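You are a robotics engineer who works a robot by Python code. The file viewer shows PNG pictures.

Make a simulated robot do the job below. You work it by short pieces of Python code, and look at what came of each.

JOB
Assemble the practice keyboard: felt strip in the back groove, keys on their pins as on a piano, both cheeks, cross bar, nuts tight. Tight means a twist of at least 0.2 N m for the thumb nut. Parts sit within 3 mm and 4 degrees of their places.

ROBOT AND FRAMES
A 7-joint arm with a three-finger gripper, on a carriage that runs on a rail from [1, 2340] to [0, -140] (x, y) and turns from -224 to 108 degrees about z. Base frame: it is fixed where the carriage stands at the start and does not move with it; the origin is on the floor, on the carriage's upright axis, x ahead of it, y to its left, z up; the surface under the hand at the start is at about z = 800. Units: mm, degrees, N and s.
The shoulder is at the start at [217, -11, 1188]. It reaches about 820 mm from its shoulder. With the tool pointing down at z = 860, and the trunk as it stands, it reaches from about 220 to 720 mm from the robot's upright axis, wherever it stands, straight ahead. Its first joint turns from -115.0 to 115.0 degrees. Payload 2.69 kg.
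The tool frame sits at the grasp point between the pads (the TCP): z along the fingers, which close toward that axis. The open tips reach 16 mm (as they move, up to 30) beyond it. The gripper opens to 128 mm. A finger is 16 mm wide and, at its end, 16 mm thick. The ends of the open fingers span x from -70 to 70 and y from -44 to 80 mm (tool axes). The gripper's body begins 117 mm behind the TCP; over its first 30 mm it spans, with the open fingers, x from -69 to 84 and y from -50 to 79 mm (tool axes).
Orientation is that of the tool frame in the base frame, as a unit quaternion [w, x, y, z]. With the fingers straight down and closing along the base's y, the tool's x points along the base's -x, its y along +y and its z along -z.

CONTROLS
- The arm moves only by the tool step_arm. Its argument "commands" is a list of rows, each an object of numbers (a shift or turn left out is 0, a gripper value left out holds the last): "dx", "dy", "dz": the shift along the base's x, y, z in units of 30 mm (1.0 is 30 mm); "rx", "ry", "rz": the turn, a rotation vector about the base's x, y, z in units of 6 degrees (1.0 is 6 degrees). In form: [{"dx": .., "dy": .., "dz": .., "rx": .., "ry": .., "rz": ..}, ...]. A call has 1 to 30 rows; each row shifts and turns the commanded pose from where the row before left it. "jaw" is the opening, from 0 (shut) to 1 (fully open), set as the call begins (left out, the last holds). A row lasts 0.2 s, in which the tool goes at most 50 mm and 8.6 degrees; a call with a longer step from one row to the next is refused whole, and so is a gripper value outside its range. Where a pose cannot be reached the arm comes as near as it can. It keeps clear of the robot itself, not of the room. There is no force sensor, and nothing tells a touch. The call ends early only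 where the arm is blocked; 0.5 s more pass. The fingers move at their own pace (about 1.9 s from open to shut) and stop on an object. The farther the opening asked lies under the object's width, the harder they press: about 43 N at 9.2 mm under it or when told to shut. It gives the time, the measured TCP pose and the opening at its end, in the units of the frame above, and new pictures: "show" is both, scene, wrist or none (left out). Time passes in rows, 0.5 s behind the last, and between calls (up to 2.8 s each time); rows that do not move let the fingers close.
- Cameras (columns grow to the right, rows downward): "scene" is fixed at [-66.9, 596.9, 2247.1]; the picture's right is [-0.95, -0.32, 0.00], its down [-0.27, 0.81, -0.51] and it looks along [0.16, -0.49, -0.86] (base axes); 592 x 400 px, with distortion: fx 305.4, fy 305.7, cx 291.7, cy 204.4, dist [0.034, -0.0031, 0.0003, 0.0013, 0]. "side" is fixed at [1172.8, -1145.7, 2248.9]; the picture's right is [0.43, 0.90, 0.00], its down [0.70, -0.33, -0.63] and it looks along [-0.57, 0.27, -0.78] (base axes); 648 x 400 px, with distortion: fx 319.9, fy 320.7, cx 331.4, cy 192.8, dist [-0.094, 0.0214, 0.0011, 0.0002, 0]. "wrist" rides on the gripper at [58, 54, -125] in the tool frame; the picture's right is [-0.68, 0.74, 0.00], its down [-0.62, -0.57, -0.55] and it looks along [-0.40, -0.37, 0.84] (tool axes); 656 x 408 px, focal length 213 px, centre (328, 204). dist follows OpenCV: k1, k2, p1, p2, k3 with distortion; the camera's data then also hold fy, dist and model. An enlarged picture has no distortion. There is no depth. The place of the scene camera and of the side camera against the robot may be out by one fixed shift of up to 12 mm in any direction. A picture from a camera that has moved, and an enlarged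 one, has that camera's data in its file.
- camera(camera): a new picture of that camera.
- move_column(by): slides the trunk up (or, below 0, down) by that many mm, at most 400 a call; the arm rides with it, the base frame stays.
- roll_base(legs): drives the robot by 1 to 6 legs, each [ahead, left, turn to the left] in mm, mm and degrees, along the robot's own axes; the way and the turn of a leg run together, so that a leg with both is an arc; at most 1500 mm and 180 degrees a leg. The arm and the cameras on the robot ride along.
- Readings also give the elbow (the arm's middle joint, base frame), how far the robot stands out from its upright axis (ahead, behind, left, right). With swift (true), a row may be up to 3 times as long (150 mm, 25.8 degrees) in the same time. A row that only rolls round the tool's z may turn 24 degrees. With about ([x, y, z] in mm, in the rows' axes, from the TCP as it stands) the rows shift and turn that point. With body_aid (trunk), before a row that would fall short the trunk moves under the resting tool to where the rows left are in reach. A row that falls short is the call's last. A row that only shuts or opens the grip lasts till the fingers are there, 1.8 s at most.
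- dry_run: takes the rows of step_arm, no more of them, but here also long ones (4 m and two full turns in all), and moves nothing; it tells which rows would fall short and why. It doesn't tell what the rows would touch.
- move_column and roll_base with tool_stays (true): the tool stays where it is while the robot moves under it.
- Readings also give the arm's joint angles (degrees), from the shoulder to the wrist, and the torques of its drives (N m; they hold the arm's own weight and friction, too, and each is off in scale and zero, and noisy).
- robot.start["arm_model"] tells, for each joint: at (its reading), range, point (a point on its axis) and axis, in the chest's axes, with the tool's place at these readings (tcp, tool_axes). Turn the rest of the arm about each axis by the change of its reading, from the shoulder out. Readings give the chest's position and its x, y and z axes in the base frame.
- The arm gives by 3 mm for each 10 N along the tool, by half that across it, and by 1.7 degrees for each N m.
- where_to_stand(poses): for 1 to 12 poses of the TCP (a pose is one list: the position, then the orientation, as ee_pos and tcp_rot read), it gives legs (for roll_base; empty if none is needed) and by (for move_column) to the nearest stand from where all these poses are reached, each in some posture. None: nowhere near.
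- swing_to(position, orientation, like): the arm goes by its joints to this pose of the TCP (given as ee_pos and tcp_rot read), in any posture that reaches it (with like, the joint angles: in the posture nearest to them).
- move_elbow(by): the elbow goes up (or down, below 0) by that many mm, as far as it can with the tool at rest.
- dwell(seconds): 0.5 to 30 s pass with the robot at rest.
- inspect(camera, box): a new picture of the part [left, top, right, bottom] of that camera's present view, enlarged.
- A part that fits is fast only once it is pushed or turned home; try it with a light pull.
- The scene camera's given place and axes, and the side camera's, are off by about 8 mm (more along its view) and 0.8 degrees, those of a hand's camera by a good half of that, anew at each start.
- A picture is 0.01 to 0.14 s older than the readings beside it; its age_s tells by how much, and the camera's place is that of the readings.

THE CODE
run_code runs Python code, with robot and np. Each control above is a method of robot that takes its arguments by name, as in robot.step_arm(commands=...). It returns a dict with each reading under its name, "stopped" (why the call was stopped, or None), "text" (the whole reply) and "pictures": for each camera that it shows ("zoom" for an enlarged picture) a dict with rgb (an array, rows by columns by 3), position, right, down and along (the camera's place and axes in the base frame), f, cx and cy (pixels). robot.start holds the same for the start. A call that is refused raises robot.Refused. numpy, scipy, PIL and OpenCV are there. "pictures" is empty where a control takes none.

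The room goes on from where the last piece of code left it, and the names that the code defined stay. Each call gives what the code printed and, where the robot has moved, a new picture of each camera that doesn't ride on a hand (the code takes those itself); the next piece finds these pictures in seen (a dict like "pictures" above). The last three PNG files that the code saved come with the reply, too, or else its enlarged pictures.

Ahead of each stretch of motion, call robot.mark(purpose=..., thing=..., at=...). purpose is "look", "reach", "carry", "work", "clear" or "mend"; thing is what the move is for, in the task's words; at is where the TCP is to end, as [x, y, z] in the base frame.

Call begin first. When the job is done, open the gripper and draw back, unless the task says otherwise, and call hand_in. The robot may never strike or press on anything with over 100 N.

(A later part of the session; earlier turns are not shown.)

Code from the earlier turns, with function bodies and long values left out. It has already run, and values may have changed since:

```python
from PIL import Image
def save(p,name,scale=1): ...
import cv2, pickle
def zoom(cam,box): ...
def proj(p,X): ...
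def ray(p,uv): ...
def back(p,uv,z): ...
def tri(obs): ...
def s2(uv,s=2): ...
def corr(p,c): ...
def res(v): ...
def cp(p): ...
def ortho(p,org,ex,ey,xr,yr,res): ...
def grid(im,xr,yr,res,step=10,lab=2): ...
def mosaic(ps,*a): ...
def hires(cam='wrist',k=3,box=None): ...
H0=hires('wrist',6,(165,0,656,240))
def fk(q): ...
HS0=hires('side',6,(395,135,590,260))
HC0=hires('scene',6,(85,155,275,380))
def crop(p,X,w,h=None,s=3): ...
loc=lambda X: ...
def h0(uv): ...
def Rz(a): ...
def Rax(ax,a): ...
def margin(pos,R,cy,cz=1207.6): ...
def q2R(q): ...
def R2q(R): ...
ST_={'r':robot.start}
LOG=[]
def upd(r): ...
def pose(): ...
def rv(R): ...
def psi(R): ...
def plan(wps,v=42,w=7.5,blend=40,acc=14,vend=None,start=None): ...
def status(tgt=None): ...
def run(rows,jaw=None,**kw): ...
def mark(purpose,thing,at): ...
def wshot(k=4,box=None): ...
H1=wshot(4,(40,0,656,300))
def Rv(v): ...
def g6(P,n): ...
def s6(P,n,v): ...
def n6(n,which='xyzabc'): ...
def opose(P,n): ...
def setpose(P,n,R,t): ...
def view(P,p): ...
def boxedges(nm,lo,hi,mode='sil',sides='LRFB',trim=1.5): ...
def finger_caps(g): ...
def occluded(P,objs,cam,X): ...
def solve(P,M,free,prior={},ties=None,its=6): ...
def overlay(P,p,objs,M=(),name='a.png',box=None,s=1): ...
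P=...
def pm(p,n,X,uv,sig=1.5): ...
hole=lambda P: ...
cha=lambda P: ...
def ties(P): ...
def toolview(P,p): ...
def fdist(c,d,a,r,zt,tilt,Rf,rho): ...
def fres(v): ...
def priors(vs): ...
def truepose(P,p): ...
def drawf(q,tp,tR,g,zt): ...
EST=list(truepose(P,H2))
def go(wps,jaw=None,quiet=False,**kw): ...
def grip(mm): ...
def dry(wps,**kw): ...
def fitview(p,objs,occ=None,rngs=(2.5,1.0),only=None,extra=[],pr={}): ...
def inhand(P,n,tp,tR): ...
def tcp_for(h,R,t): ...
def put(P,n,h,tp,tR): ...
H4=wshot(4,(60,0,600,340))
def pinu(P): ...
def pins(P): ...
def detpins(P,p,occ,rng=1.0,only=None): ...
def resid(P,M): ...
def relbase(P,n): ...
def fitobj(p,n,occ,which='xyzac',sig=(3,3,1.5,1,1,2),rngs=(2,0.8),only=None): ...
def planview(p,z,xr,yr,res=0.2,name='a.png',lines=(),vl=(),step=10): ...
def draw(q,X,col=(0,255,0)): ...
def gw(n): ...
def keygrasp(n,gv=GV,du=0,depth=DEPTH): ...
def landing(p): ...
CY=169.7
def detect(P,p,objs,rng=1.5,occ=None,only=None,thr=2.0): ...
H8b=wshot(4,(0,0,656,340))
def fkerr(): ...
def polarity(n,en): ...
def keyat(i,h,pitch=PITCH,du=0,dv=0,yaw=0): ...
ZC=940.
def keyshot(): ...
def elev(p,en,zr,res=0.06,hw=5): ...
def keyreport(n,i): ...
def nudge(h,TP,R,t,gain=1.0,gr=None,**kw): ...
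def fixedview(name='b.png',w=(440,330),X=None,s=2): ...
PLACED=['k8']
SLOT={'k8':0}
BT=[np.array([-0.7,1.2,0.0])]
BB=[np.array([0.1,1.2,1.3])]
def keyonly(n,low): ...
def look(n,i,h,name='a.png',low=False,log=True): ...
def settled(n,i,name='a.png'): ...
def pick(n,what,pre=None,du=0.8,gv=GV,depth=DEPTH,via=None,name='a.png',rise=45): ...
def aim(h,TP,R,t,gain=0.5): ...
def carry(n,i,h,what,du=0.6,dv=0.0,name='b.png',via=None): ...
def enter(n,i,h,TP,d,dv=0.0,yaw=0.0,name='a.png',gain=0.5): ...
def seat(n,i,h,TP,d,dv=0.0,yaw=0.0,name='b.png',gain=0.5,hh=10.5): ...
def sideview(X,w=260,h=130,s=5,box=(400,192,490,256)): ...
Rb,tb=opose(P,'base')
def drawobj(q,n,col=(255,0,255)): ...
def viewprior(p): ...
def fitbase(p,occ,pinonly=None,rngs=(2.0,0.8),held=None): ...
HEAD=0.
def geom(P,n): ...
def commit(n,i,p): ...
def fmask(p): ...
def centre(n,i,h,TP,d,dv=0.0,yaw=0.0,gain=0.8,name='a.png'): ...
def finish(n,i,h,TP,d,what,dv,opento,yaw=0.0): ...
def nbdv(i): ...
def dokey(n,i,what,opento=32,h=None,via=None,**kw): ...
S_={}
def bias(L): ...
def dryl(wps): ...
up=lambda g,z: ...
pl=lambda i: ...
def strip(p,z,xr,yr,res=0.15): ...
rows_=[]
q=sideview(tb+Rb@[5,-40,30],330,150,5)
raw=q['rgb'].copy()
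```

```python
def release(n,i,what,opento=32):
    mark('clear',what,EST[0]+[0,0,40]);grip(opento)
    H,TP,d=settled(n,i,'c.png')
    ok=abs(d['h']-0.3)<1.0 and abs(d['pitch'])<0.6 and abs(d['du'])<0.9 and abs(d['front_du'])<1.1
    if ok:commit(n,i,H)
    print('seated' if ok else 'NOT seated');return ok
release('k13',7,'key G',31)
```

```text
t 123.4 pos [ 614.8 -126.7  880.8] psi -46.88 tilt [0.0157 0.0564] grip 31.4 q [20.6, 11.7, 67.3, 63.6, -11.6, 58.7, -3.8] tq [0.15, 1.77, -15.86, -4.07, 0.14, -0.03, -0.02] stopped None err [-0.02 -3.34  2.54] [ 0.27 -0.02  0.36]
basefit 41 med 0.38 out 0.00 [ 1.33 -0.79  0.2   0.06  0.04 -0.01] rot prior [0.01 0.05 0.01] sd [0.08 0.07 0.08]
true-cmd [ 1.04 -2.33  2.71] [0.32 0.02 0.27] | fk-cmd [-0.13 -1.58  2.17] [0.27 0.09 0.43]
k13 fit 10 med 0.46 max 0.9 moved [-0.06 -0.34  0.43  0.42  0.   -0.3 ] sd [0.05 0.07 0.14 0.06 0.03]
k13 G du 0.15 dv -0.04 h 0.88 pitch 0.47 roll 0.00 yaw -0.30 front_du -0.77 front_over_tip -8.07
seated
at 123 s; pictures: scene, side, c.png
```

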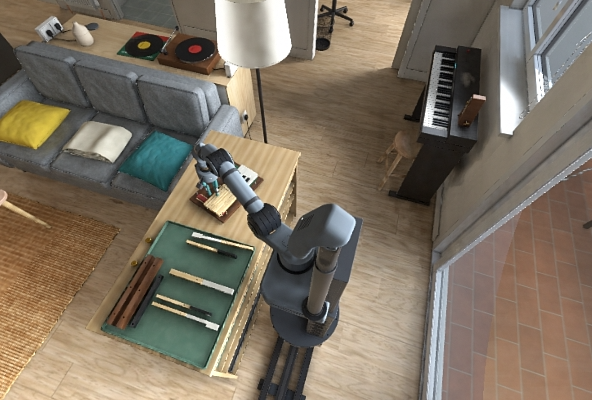

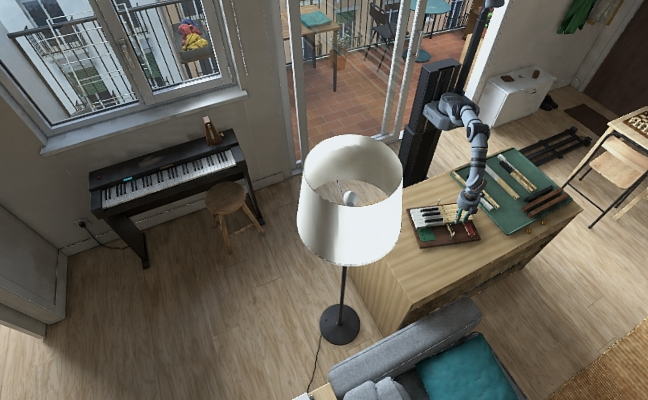

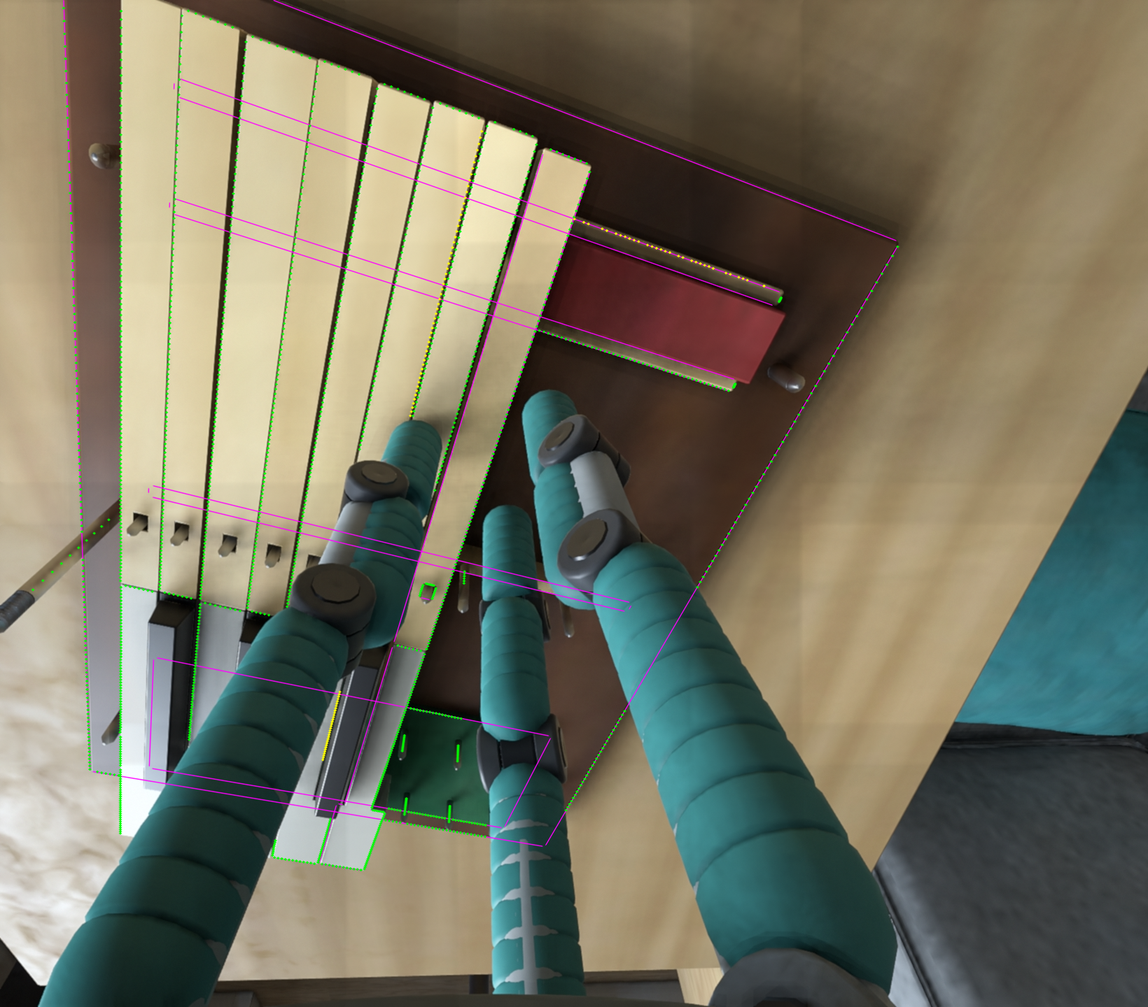

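```python
ch=np.array([r['chest position'] for r in LOG]);ax=np.array([r['chest axes'][0] for r in LOG])
print(ch.mean(0),ch.std(0),np.degrees(ax[:,1]).mean(),np.degrees(ax[:,1]).std(),len(ch))
CH0=ch.mean(0);HD0=np.degrees(ax[:,1]).mean()
hK=pick('k9','key G sharp',du=0.8)
```

```text
[  -0.03220339  170.94745763 1207.41694915] [0.25072145 0.5080224  0.51754065] -0.13187740437078946 0.0012883295099378022 59
22 rows t 128.2 pos [553.9 440.9 846.1] psi -120.00 tilt [0. 0.] grip 31.4 q [-42.8, 19.4, 61.5, 89.8, -8.5, 33.2, 134.7] tq [0.5, 1.61, -14.39, -2.74, 0.02, -0.08, 0.02] stopped None err [-0.95  1.78  1.59] [ 0.  0. -0.]
t 129.4 pos [553.8 441.  846.1] psi -120.00 tilt [-0.001   0.0017] grip 20.8 q [-42.8, 19.4, 61.5, 89.9, -8.4, 33.2, 134.7] tq [0.59, 1.45, -14.24, -3.08, -0.08, -0.01, -0.01] stopped None err [-1.05  1.88  1.59] [ 0.1   0.06 -0.  ]
expected grip 21.1
fit 33 med 0.40 out 0.00 [ 0.2   2.02  0.27 -0.    0.06 -0.03]
true-cmd [-1.45  1.25  1.75] [ 0.07  0.   -0.01] | fk-cmd [-2.25  0.87  1.4 ] [0.02 0.06 0.16]
k9 fit 4 med 0.41 max 1.9 moved [-0.78 -0.    0.    0.    0.    0.15] sd [0.12 0.13 0.08]
in hand [-25.7  -53.93  38.42] [ -4.75 -59.56 -38.41]
at 129 s; pictures: scene, side, a.png
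```

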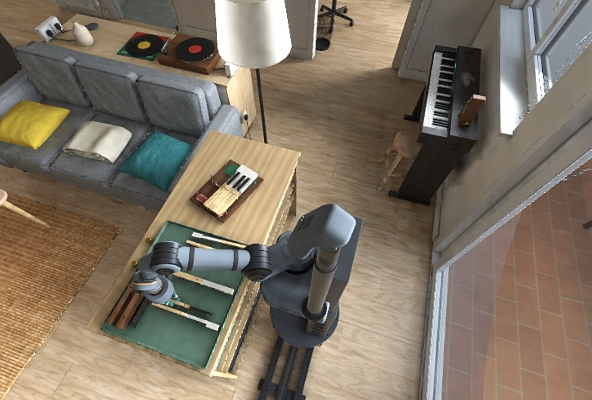

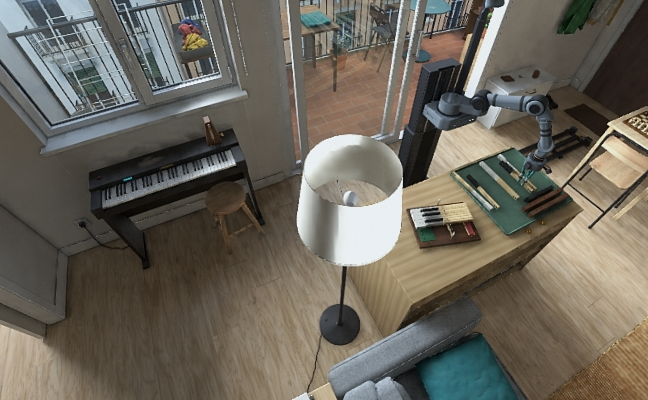

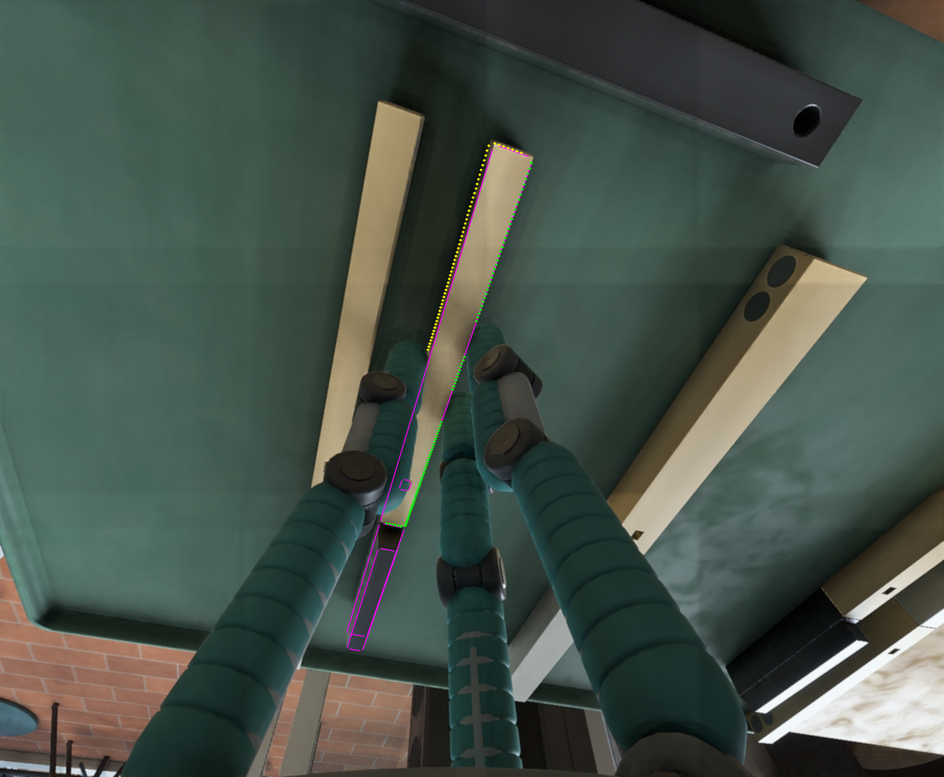

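```python
def roll(dy,turn=0,name=None):
    global CY,HEAD,CH0,HD0
    c0=CH0.copy();h0=HD0
    r=upd(robot.roll_base(legs=[[0,float(dy),float(turn)]]))
    c1=np.array(r['chest position']);h1=np.degrees(np.arctan2(r['chest axes'][0][1],r['chest axes'][0][0]))
    c1[0]=0.5*c1[0];c1[2]=c0[2]
    R=Rz(h1-h0);pred=c1+R@(EST[0]-c0);EST[:]=[pred,R@EST[1]]
    CH0=c1;HD0=h1;CY=c1[1]-1.2;HEAD=h1+0.13
    print('chest',r['chest position'],round(h1,2),r['stopped'],end=' ');status(EST)
def landing(p):
    a,b=truepose(P,p);fp,fR=fk(p['read']['joint angles']);fp=Rz(HD0)@fp+CH0;fR=Rz(HD0)@fR
    print('true-cmd',(a-EST[0]).round(2),rv(b@EST[1].T).round(2),'| fk-cmd',(fp-EST[0]).round(2),rv(fR@EST[1].T).round(2));return a,b
n,i,what='k9',8,'key G sharp';dv=0.7
mark('carry',what,tcp_for(hK,*keyat(i,10.5))[0])
go([(np.r_[EST[0][:2],925],EST[1]),(np.r_[EST[0][:2]+[5,-45],ZC],Rz(8)@EST[1])],blend=35)
roll(-125)
hov=aim(hK,None,*keyat(i,32,0.5,du=0.7,dv=0.5))
go([(np.r_[hov[0][:2],ZC+8],hov[1]),hov],blend=22,vend=5)
BBold=list(BB);H,hK,TP,d=look(n,i,hK,'a.png');print(bias(BBold))
keyreport('k13',7)
sv=g6(P,'k13');fitobj(H,'k13',PLACED+['k9'],'xyzac',sig=(0.7,1.2,1.5,1,0.4,0.5),rngs=(1.0,0.6),only=keyonly('k13',True));keyreport('k13',7);s6(P,'k13',sv)
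```

```text
6 rows t 131.1 pos [557.5 392.3 938.6] psi -111.92 tilt [0.0033 0.0022] grip 20.5 q [-38.3, 19.8, 44.7, 99.0, -10.6, 41.9, 119.3] tq [0.79, 1.09, -13.03, -3.96, -0.12, 0.06, 0.05] stopped None err [-2.35 -1.82 -1.4 ] [ 0.13 -0.19  0.08]
chest [0.7, 48.1, 1207.9] -0.14 None t 132.7 pos [557.5 270.4 939.4] psi -111.92 tilt [0.0033 0.0022] grip 20.5 q [-38.3, 19.8, 44.7, 99.0, -10.6, 41.8, 119.4] tq [0.41, 1.34, -13.33, -3.44, 0.05, -0.08, -0.03] stopped None err [-2.75 -0.81 -0.6 ] [ 0.13 -0.19  0.08]
17 rows t 136.5 pos [ 626.7 -124.5  896.8] psi -47.54 tilt [-0.0012  0.0071] grip 20.5 q [6.7, 14.0, 57.6, 82.1, -11.7, 47.0, 14.0] tq [0.59, 1.1, -14.61, -4.12, -0.1, 0.11, 0.06] stopped None err [-2.57 -0.14 -1.46] [-0.03  0.02 -0.08]
basefit 35 med 0.43 out 0.01 [ 0.44 -1.29  0.1  -0.04  0.02 -0.03] rot prior [-0.04  0.03 -0.02] sd [0.11 0.2  0.12]
true-cmd [-2.34 -0.14 -1.37] [-0.04 -0.08 -0.11] | fk-cmd [-2.63 -0.56 -1.68] [-0.06 -0.09 -0.07]
k9 fit 5 med 0.28 max 0.8 moved [-0.02 -0.06 -0.64  0.02  0.   -0.05] sd [0.09 0.11 0.16 0.28 0.07]
k9 G# du -1.41 dv -0.22 h 29.11 pitch 0.40 roll 0.02 yaw -0.14 front_du -1.68 front_over_tip 20.66
[-0.26476662 -0.16896836  1.00542347]
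k13 G du 0.27 dv -0.44 h 0.35 pitch 0.05 roll 0.00 yaw -0.31 front_du -0.69 front_over_tip -7.47
k13 fit 3 med 0.05 max 0.2 moved [-0.12  0.68  0.01 -0.11  0.    0.02] sd [0.33 0.16 1.33 0.45 0.2 ]
k13 G du -0.05 dv 0.17 h 0.36 pitch -0.06 roll 0.00 yaw -0.29 front_du -0.96 front_over_tip -7.16
at 137 s; pictures: scene, side, a.png
```

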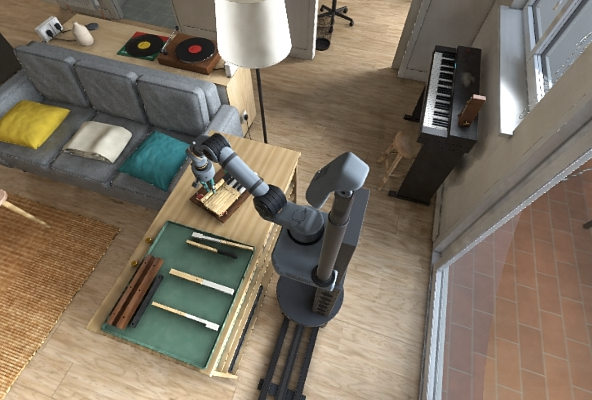

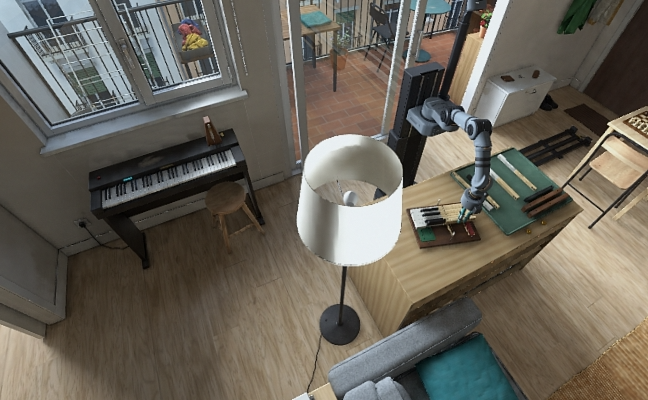

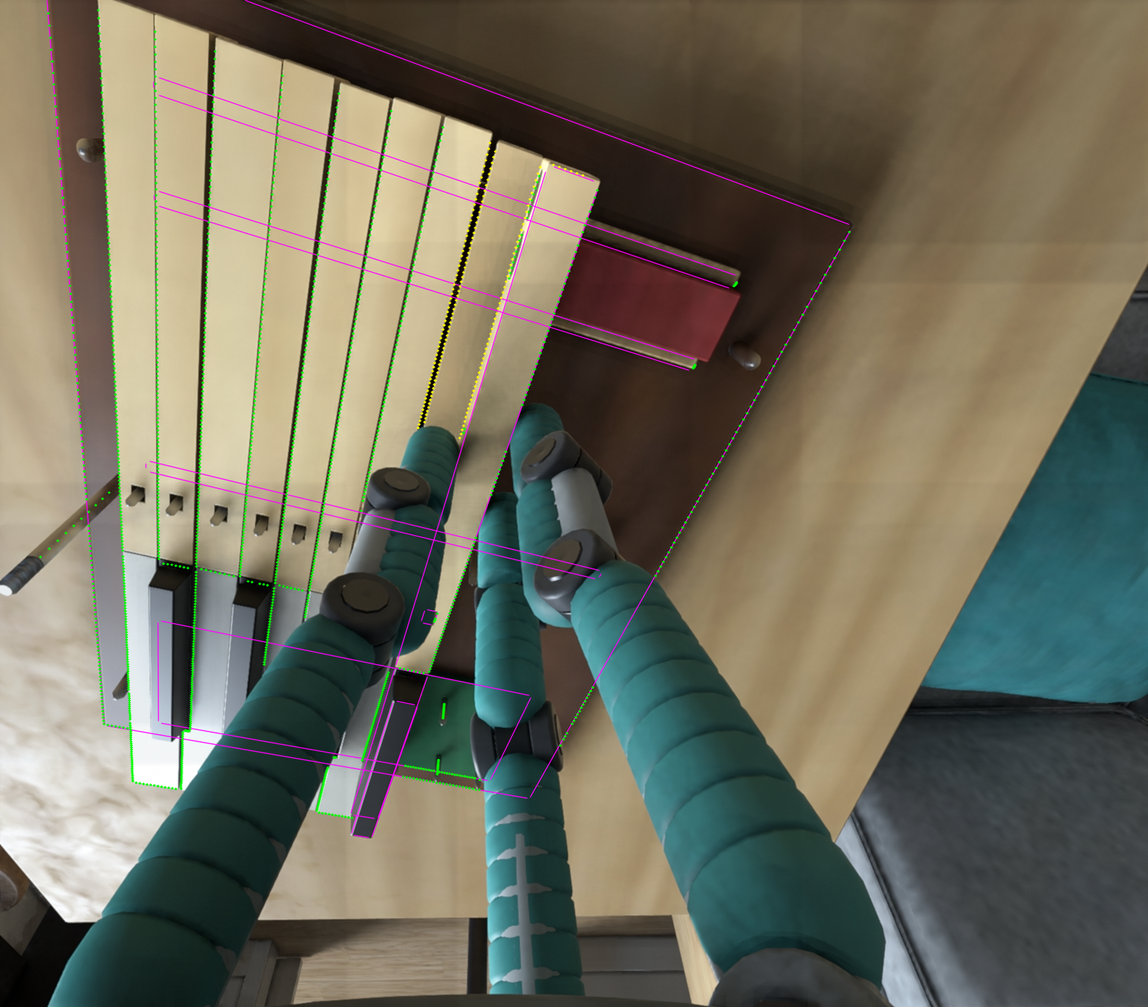

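```python
def fitbase(p,occ,pinonly=None,rngs=(3.0,1.5,0.8),held=None):
    prior=viewprior(p);fr=n6(p['id']);ks=[k for k in PLACED if k!=held and k in occ]
    ok=lambda n,en:not(en.startswith('hole') or en.startswith('rid') or en.startswith('blk'))
    ends=lambda n,en:en in('woodB','headF','bndF')
    for j,rng in enumerate(rngs):
        M=detect(P,p,['base'],rng,occ=occ)+detpins(P,p,occ,min(rng,1.4),pinonly)
        if ks: M+=detect(P,p,ks,rng if j==0 else min(rng,1.0),occ=occ,only=ends if j==0 else ok)
        if j==1:
            for k in ks:
                for nm,s in zip(n6(k,'xyc'),(0.35,0.5,0.15)):prior[nm]=(P[nm],s);fr.append(nm)
        r,sd=solve(P,M,fr,prior,its=8)
    print('basefit',len(M),'med %.2f out %.2f'%(np.median(abs(r)),np.mean(abs(r)>3)),g6(P,p['id']).round(2),'sd',np.round([sd[k] for k in n6(p['id'],'xyz')],2),'rear ends',sum(m['e']=='woodB' for m in M))
    return M
M=fitbase(H,['base','felt','k9']+PLACED,held='k9');M=fitbase(H,['base','felt','k9']+PLACED,held='k9');tp,tR=landing(H);TP=(tp,tR)
put(P,'k9',hK,tp,tR);d=keyreport('k9',8)
for k in PLACED:keyreport(k,SLOT[k])
overlay(P,H,['base','k9'],M,'a.png',s=0.7)
```

```text
basefit 44 med 0.27 out 0.00 [ 0.21 -1.89 -0.2  -0.03  0.   -0.05] sd [0.09 0.09 0.1 ] rear ends 6
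basefit 44 med 0.29 out 0.00 [ 0.22 -1.91 -0.2  -0.03  0.   -0.05] sd [0.09 0.09 0.1 ] rear ends 6
true-cmd [-2.56 -0.76 -1.66] [-0.02 -0.09 -0.12] | fk-cmd [-2.63 -0.56 -1.68] [-0.06 -0.09 -0.07]
k9 G# du -1.44 dv -0.87 h 28.80 pitch 0.42 roll 0.01 yaw -0.16 front_du -1.74 front_over_tip 20.31
k8 C du 0.28 dv 0.58 h 0.50 pitch 0.08 roll -0.00 yaw -0.00 front_du 0.29 front_over_tip -7.39
k5 C# du -0.18 dv -0.85 h 0.35 pitch 0.05 roll 0.00 yaw 0.13 front_du 0.06 front_over_tip -7.43
k4 D du 0.13 dv 0.22 h 0.35 pitch 0.05 roll 0.00 yaw 0.06 front_du 0.33 front_over_tip -7.47
k7 D# du -0.27 dv -0.72 h 0.35 pitch 0.05 roll -0.00 yaw 0.17 front_du 0.05 front_over_tip -7.43
k11 E du -0.22 dv 0.66 h 0.35 pitch 0.05 roll 0.00 yaw -0.02 front_du -0.19 front_over_tip -7.47
k3 F du -0.23 dv 0.97 h 0.35 pitch 0.05 roll 0.00 yaw 0.05 front_du -0.10 front_over_tip -7.47
k12 F# du -0.49 dv 1.43 h 0.35 pitch 0.05 roll 0.00 yaw -0.08 front_du -0.63 front_over_tip -7.43
k13 G du 0.28 dv -0.47 h 0.35 pitch 0.05 roll -0.00 yaw -0.33 front_du -0.75 front_over_tip -7.47
at 137 s; pictures: a.png
```

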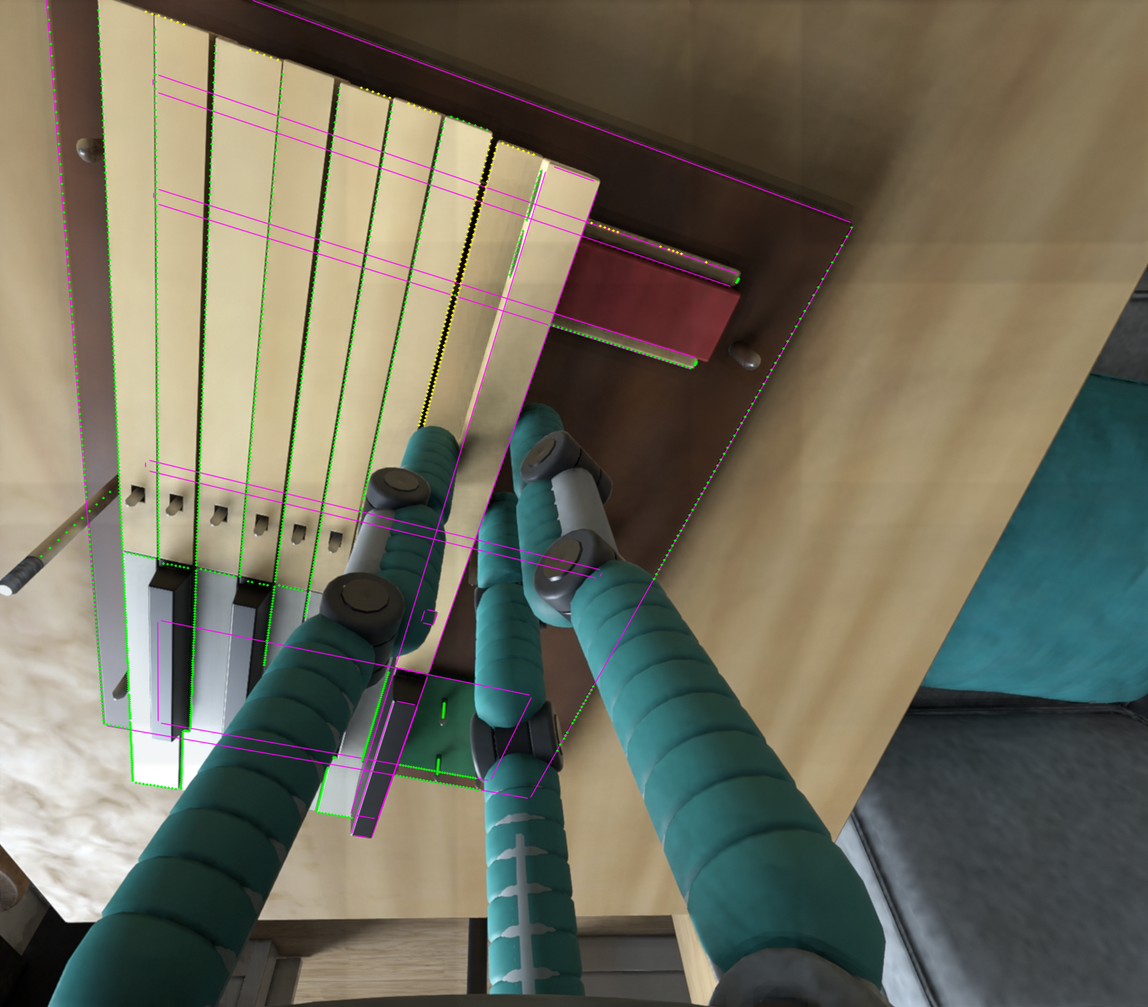

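```python
for k,dv_ in(('k5',0.65),('k7',0.7),('k12',0.9)):
    x=relbase(P,k);i=SLOT[k];setpose(P,k,*keyat(i,0.35,0.05,du=x[0]-pinu(P)[i],dv=dv_,yaw=x[5]))
M=fitbase(H,['base','felt','k9']+PLACED,held='k9',rngs=(1.0,1.0,0.8));tp,tR=landing(H);TP=(tp,tR);put(P,'k9',hK,tp,tR);d=keyreport('k9',8)
print([round(relbase(P,k)[1]-P['pv']-P['dpv'],2) for k in PLACED])
newb=np.array([-2.3,-0.9,-1.2]);sh=newb-bias(BBold);BT[:]=[bias(BT)+sh];BB[:]=[newb,newb,tp-EST[0]]
def cont(n,i,h,TP,d,what,dv,opento=32):
    h0=h;H,h,TP,d=enter(n,i,h,TP,d,dv=dv-0.2,gain=0.3,name='b.png');S_.update(h=h,TP=TP,d=d)
    slip=np.linalg.norm(rv(h[0]@h0[0].T))
    if not(d['h']<25.3 and abs(d['du'])<0.8 and slip<0.5):print('not entered',slip);return False
    ok,h,TP,d=finish(n,i,h,TP,d,what,dv,opento,yaw=0.05);S_.update(h=h,TP=TP,d=d);return ok
print(cont('k9',8,hK,TP,d,'key G sharp',0.6))
```

```text
basefit 46 med 0.37 out 0.00 [ 0.22 -1.95 -0.07  0.    0.01 -0.04] sd [0.09 0.09 0.09] rear ends 8
true-cmd [-2.56 -0.8  -1.54] [ 0.01 -0.09 -0.12] | fk-cmd [-2.63 -0.56 -1.68] [-0.06 -0.09 -0.07]
k9 G# du -1.43 dv -0.89 h 28.89 pitch 0.45 roll 0.03 yaw -0.15 front_du -1.72 front_over_tip 20.37
[np.float64(0.5), np.float64(0.8), np.float64(0.15), np.float64(0.82), np.float64(0.62), np.float64(0.96), np.float64(0.99), np.float64(-0.49)]
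t 137.5 pos [ 628.6 -123.2  892.1] psi -47.54 tilt [-0.0025  0.0142] grip 20.8 q [7.1, 13.6, 58.7, 80.8, -11.3, 47.8, 13.3] tq [-0.01, 1.86, -15.31, -3.79, 0.07, -0.03, 0.04] stopped None err [-2.12  0.28 -0.77] [ 0.37  0.11 -0.18]
basefit 46 med 0.35 out 0.00 [ 1.6  -1.47  1.23 -0.08  0.02  0.03] sd [0.09 0.08 0.09] rear ends 7
true-cmd [-1.76 -1.27  0.28] [ 0.47  0.16 -0.18] | fk-cmd [-2.95 -0.82 -0.67] [ 0.49  0.22 -0.16]
k9 fit 4 med 0.07 max 0.2 moved [ 0.01 -0.04 -0.08  0.03  0.    0.03] sd [0.11 0.11 0.16 0.27 0.08]
k9 G# du 0.40 dv 0.41 h 24.86 pitch 0.87 roll 0.38 yaw -0.10 front_du 0.22 front_over_tip 15.54
6 rows t 138.9 pos [ 626.4 -126.3  880.5] psi -47.50 tilt [0.016  0.0563] grip 20.8 q [8.2, 13.9, 60.1, 81.2, -6.7, 45.5, 9.5] tq [0.21, 1.65, -15.34, -3.48, 0.13, 0.03, -0.04] stopped None err [-3.37 -1.23  0.34] [ 0.14  0.02 -0.23]
basefit 48 med 0.42 out 0.00 [ 0.06  1.03 -0.43  0.11 -0.09 -0.12] sd [0.08 0.07 0.09] rear ends 7
true-cmd [-2.14 -1.11  0.93] [ 0.1   0.04 -0.27] | fk-cmd [-2.51 -0.79  0.45] [ 0.03  0.01 -0.27]
k9 fit 4 med 0.10 max 0.3 moved [ 0.01  0.01 -0.01  0.    0.   -0.01] sd [0.09 0.11 0.16 0.3  0.08]
k9 G# du -0.22 dv 0.46 h 10.22 pitch 3.36 roll 0.02 yaw -0.13 front_du -0.46 front_over_tip -3.80
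slip 0.01 deg [0.   0.01 0.01] hh 8.6
NOT released
False
at 139 s; pictures: scene, side, b.png
```

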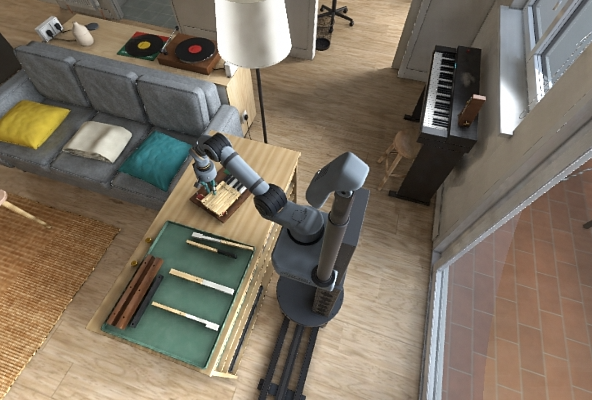

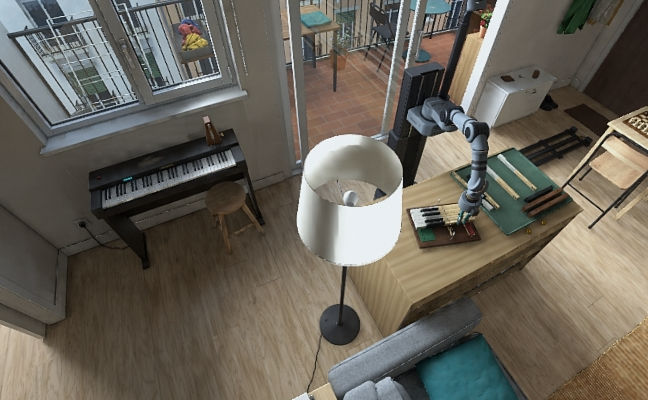

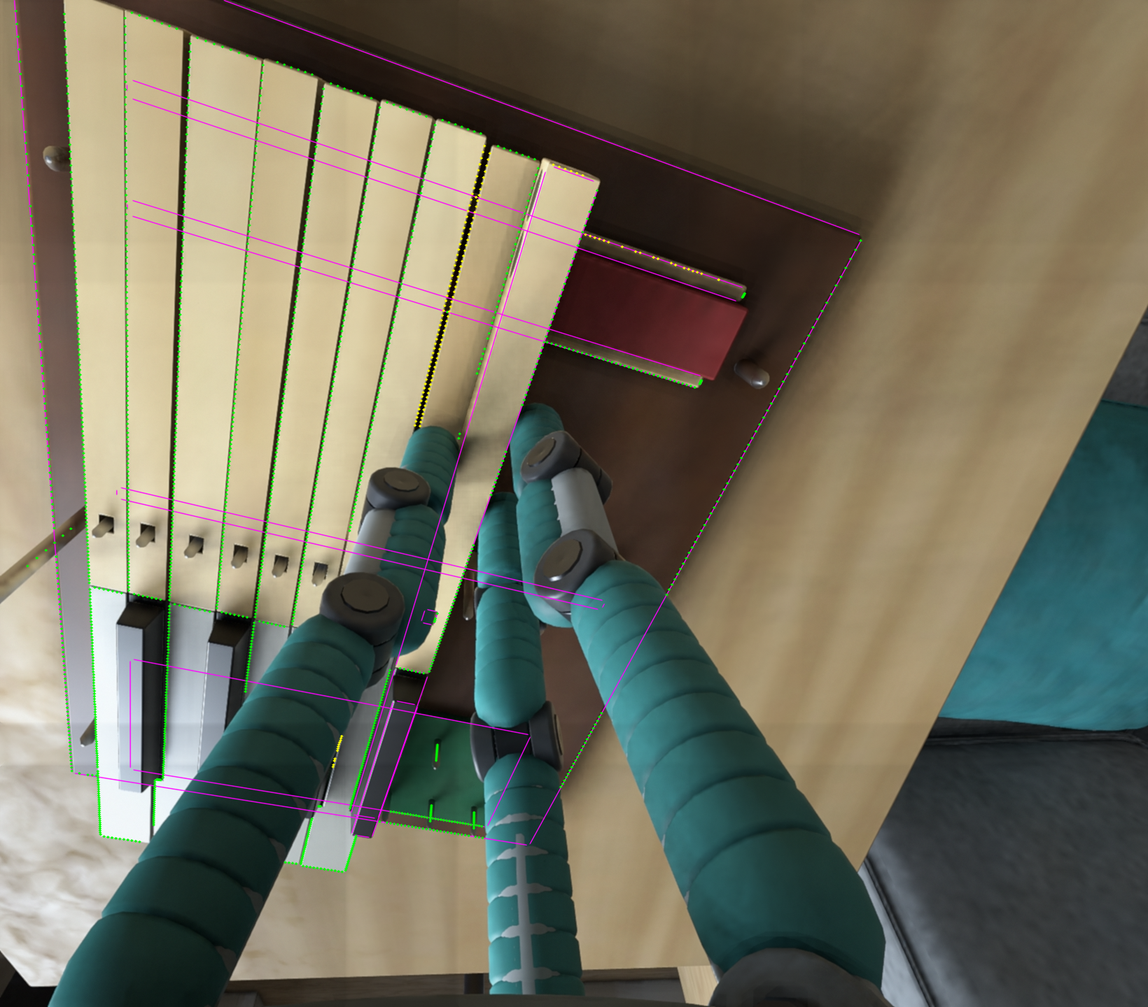

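```python
BB[:]=[np.array([-2.3,-0.9,-0.3]),np.array([-2.56,-0.8,-1.54]),np.array([-1.76,-1.27,0.28]),np.array([-2.14,-1.11,0.93])]
BT[:]=[bias(BB)+np.array([-1.4,0.9,0.0])]
ok=release('k9',8,'key G sharp',32)
g1=keygrasp('k1',du=0.8,depth=8.3);print(g1[0],psi(g1[1]))
wps=[(EST[0]+[0,0,45],EST[1]),(np.r_[g1[0][:2],g1[0][2]+75],g1[1]),g1]
rows=plan(wps,start=tuple(EST),blend=30,vend=5);r=robot.dry_run(commands=rows);print(len(rows),{k:v for k,v in r.items() if k!='pictures'})
```

```text
t 139.8 pos [ 626.3 -126.6  880.4] psi -47.13 tilt [0.013  0.0598] grip 32.2 q [8.4, 13.8, 60.3, 80.9, -6.5, 45.9, 8.7] tq [0.56, 1.38, -14.61, -3.85, 0.05, 0.09, -0.01] stopped None err [-3.47 -1.53  0.24] [0.33 0.18 0.13]
basefit 48 med 0.34 out 0.00 [ 0.18  0.23 -1.01  0.05  0.02 -0.06] sd [0.08 0.07 0.09] rear ends 7
true-cmd [-2.1  -1.37  0.44] [0.36 0.09 0.09] | fk-cmd [-2.83 -0.89 -0.1 ] [0.31 0.11 0.1 ]
k9 fit 6 med 0.09 max 0.4 moved [ 0.24  0.56 -0.41  0.19  0.    0.25] sd [0.08 0.12 0.16 0.42 0.09]
k9 G# du -0.16 dv 0.91 h 0.04 pitch 0.24 roll 0.00 yaw 0.25 front_du 0.32 front_over_tip -8.10
seated
[386.59204715 112.61457429 848.9697029 ] 63.93684827706958
23 {'stopped': None, 'text': 'every row is in reach', 'every row is in reach': ''}
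at 140 s; pictures: scene, side, c.png
```

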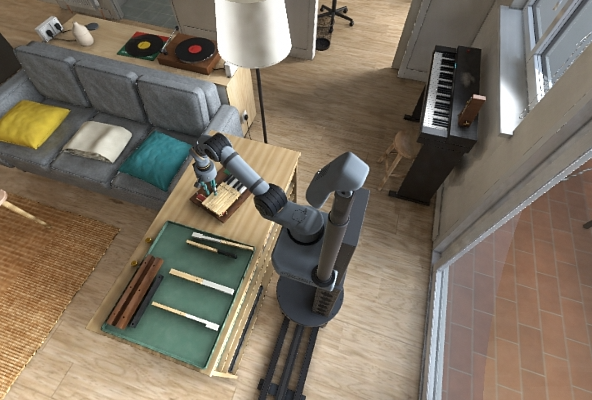

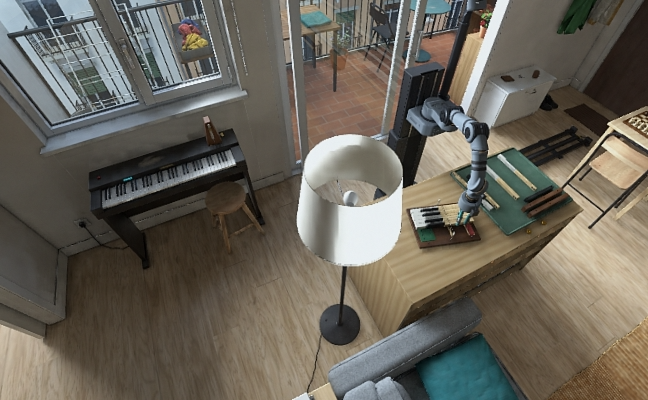

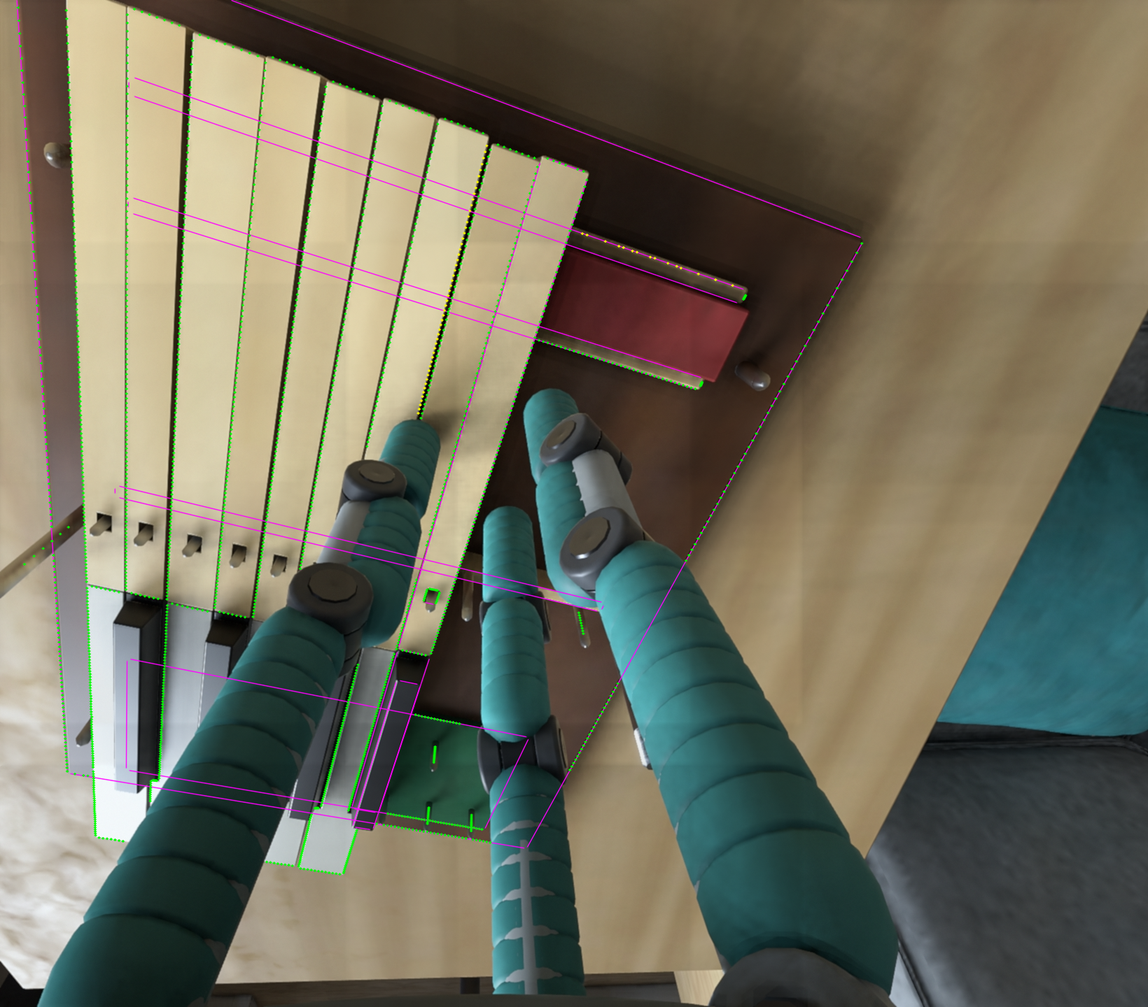

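```python
hK=pick('k1','key A',pre=36,du=1.0,depth=8.5)
print(ST_['r']['chest position'],ST_['r']['elbow'])
```

```text
23 rows t 145.0 pos [385.9 110.3 847.6] psi 64.01 tilt [-0.0057 -0.0059] grip 36.4 q [-69.6, 86.3, 50.7, 127.9, -10.3, 1.7, -71.3] tq [0.06, 1.78, -11.05, -1.07, -0.12, 0.13, 0.06] stopped None err [-4.27 -2.63 -1.33] [-0.34  0.33  0.07]
!! off target
t 146.1 pos [385.9 110.3 847.6] psi 64.01 tilt [-0.003  -0.0066] grip 20.6 q [-69.8, 86.5, 50.7, 127.8, -10.4, 1.8, -71.3] tq [0.61, 1.41, -10.84, -0.78, -0.02, -0.01, 0.0] stopped None err [0. 0. 0.] [-0.04 -0.16  0.  ]
expected grip 21.0
fit 24 med 0.34 out 0.00 [ 0.25 -1.09  0.02 -0.01 -0.16 -0.03]
true-cmd [0.34 0.86 0.58] [ 0.11 -0.24 -0.05] | fk-cmd [1.97 0.97 2.4 ] [ 0.09 -0.22 -0.04]
k1 fit 10 med 0.38 max 1.2 moved [-0.28 -0.16  0.    0.    0.    0.15] sd [0.11 0.05 0.02]
in hand [-25.02 -52.8   40.25] [ -4.89 -58.16 -40.34]
[0.0, 47.9, 1205.4] [348.8, 122.6, 1358.7]
at 146 s; pictures: scene, side, a.png
```

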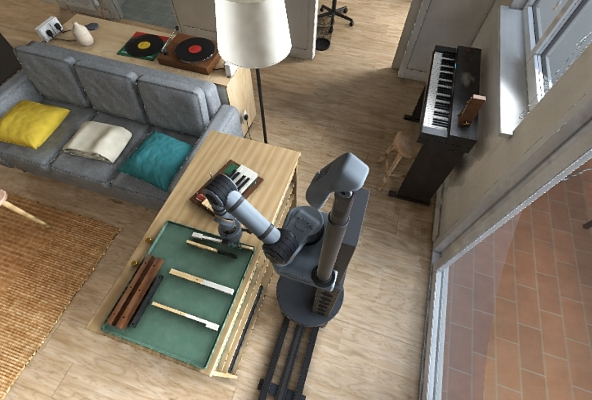

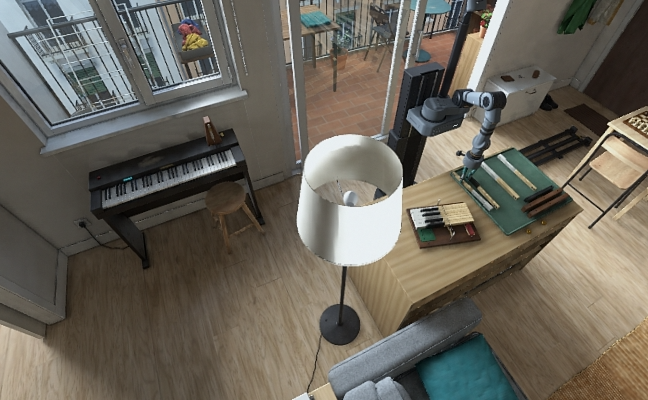

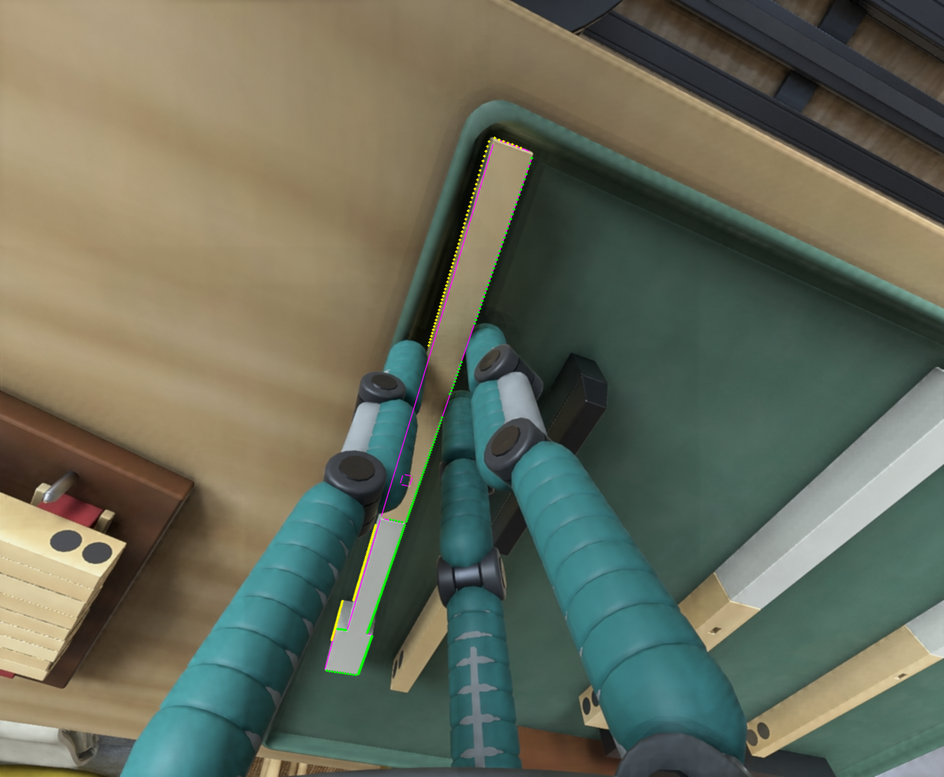

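```python
EST[:]=[EST[0]+[4.27,2.63,1.33],g1[1]];BT[-1]=BT[-1]-np.array([4.27,2.63,1.33])
sh=bias(BB).copy();EST[0]=EST[0]+sh;BB[:]=[b-sh for b in BB];BT[:]=[b-sh for b in BT];print(BT,BB)
def go(wps,jaw=None,**kw):
    rows=plan(wps,start=tuple(EST),**kw);r=run(rows,jaw)
    EST[:]=[np.array(wps[-1][0],float),wps[-1][1]]
    print(len(rows),'rows',end=' ');status(wps[-1])
    if r['stopped'] or np.linalg.norm(pose()[0]-EST[0])>6: print('!! off target');raise RuntimeError('off target')
    return r
ZC=952.
print(dokey('k1',9,'key A',h=hK));ZC=940.
```

```text
[array([-1.4,  0.9,  0. ]), array([-1.74054585, -0.75348334, -0.58798846])] [array([-0.11  ,  0.12  , -0.1425]), array([-0.37  ,  0.22  , -1.3825]), array([ 0.43  , -0.25  ,  0.4375]), array([ 0.05  , -0.09  ,  1.0875])]
24 rows t 151.5 pos [ 640.1 -130.7  899.5] psi -47.28 tilt [-0.0052  0.0132] grip 20.6 q [-16.9, 44.4, 66.7, 59.5, -16.7, 63.6, 2.2] tq [0.91, 1.6, -15.76, -4.58, -0.1, 0.07, 0.04] stopped None err [-1.28 -0.2  -0.88] [0.24 0.17 0.14]
basefit 50 med 0.35 out 0.03 [ 0.78 -0.39 -0.38 -0.01 -0.17  0.02] sd [0.09 0.08 0.1 ] rear ends 7
true-cmd [-0.91 -0.17 -0.83] [ 0.25  0.02 -0.02] | fk-cmd [-0.84  1.1  -0.94] [0.09 0.11 0.05]
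k1 fit 11 med 0.39 max 1.6 moved [-0.15  0.03  0.37  0.11  0.   -0.02] sd [0.05 0.1  0.15 0.06 0.02]
k1 A du -0.34 dv -0.49 h 30.67 pitch 0.70 roll 0.15 yaw 0.01 front_du -0.28 front_over_tip 21.11
t 152.5 pos [ 638.4 -129.   893.4] psi -47.28 tilt [-0.006   0.0113] grip 20.6 q [-16.8, 44.4, 67.6, 59.4, -16.4, 62.7, 2.4] tq [-0.12, 1.82, -16.52, -4.43, 0.04, -0.03, -0.04] stopped None err [-2.86  1.17  0.74] [0.3  0.24 0.12]
basefit 48 med 0.33 out 0.01 [ 0.8  -0.82 -0.2   0.07  0.02  0.01] sd [0.09 0.08 0.09] rear ends 7
true-cmd [-0.78 -0.54  0.83] [0.31 0.23 0.  ] | fk-cmd [-1.51  0.06 -0.49] [0.29 0.18 0.01]
k1 fit 11 med 0.33 max 1.7 moved [0.01 0.03 0.06 0.02 0.   0.  ] sd [0.05 0.1  0.15 0.06 0.02]
k1 A du -0.37 dv -0.61 h 24.84 pitch 0.56 roll 0.30 yaw 0.05 front_du -0.19 front_over_tip 15.65
7 rows t 154.2 pos [ 638.2 -131.7  880. ] psi -47.25 tilt [0.0099 0.0524] grip 20.6 q [-15.4, 44.2, 69.4, 58.8, -12.9, 61.8, -0.6] tq [0.0, 1.93, -16.46, -4.39, 0.09, 0.0, 0.03] stopped None err [-2.45  0.19  0.73] [-0.13  0.34  0.06]
basefit 48 med 0.32 out 0.00 [-0.17 -1.65 -0.3   0.   -0.02  0.1 ] sd [0.08 0.07 0.09] rear ends 7
true-cmd [-0.49  0.11  1.2 ] [-0.02  0.33 -0.02] | fk-cmd [-0.35  1.09  0.18] [-0.06  0.29  0.06]
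k1 fit 7 med 0.39 max 1.4 moved [ 0.01  0.01 -0.   -0.    0.   -0.02] sd [0.06 0.1  0.16 0.06 0.03]
k1 A du -0.23 dv 0.18 h 9.21 pitch 3.18 roll 0.15 yaw 0.06 front_du -0.04 front_over_tip -7.09
slip 0.02 deg [0.   0.01 0.  ] hh 7.9
t 155.2 pos [ 638.3 -131.8  879.9] psi -47.24 tilt [0.0123 0.0579] grip 32.4 q [-15.2, 44.3, 69.4, 58.9, -12.4, 61.8, -1.1] tq [0.58, 1.54, -15.85, -4.43, 0.08, 0.07, 0.0] stopped None err [-2.35  0.09  0.63] [0.18 0.21 0.06]
basefit 48 med 0.34 out 0.00 [ 1.09  0.14 -0.12  0.01 -0.02  0.  ] sd [0.08 0.07 0.09] rear ends 7
true-cmd [-0.29 -0.16  0.91] [ 0.36  0.15 -0.02] | fk-cmd [-0.95  0.31 -0.06] [ 0.33  0.16 -0.05]
k1 fit 10 med 0.56 max 1.6 moved [ 0.17  0.44 -0.1  -0.04  0.   -0.19] sd [0.05 0.07 0.14 0.06 0.03]
k1 A du -0.20 dv 0.77 h 0.35 pitch 0.01 roll 0.00 yaw -0.19 front_du -0.68 front_over_tip -7.36
seated
True
at 155 s; pictures: scene, side, b.png, c.png
```

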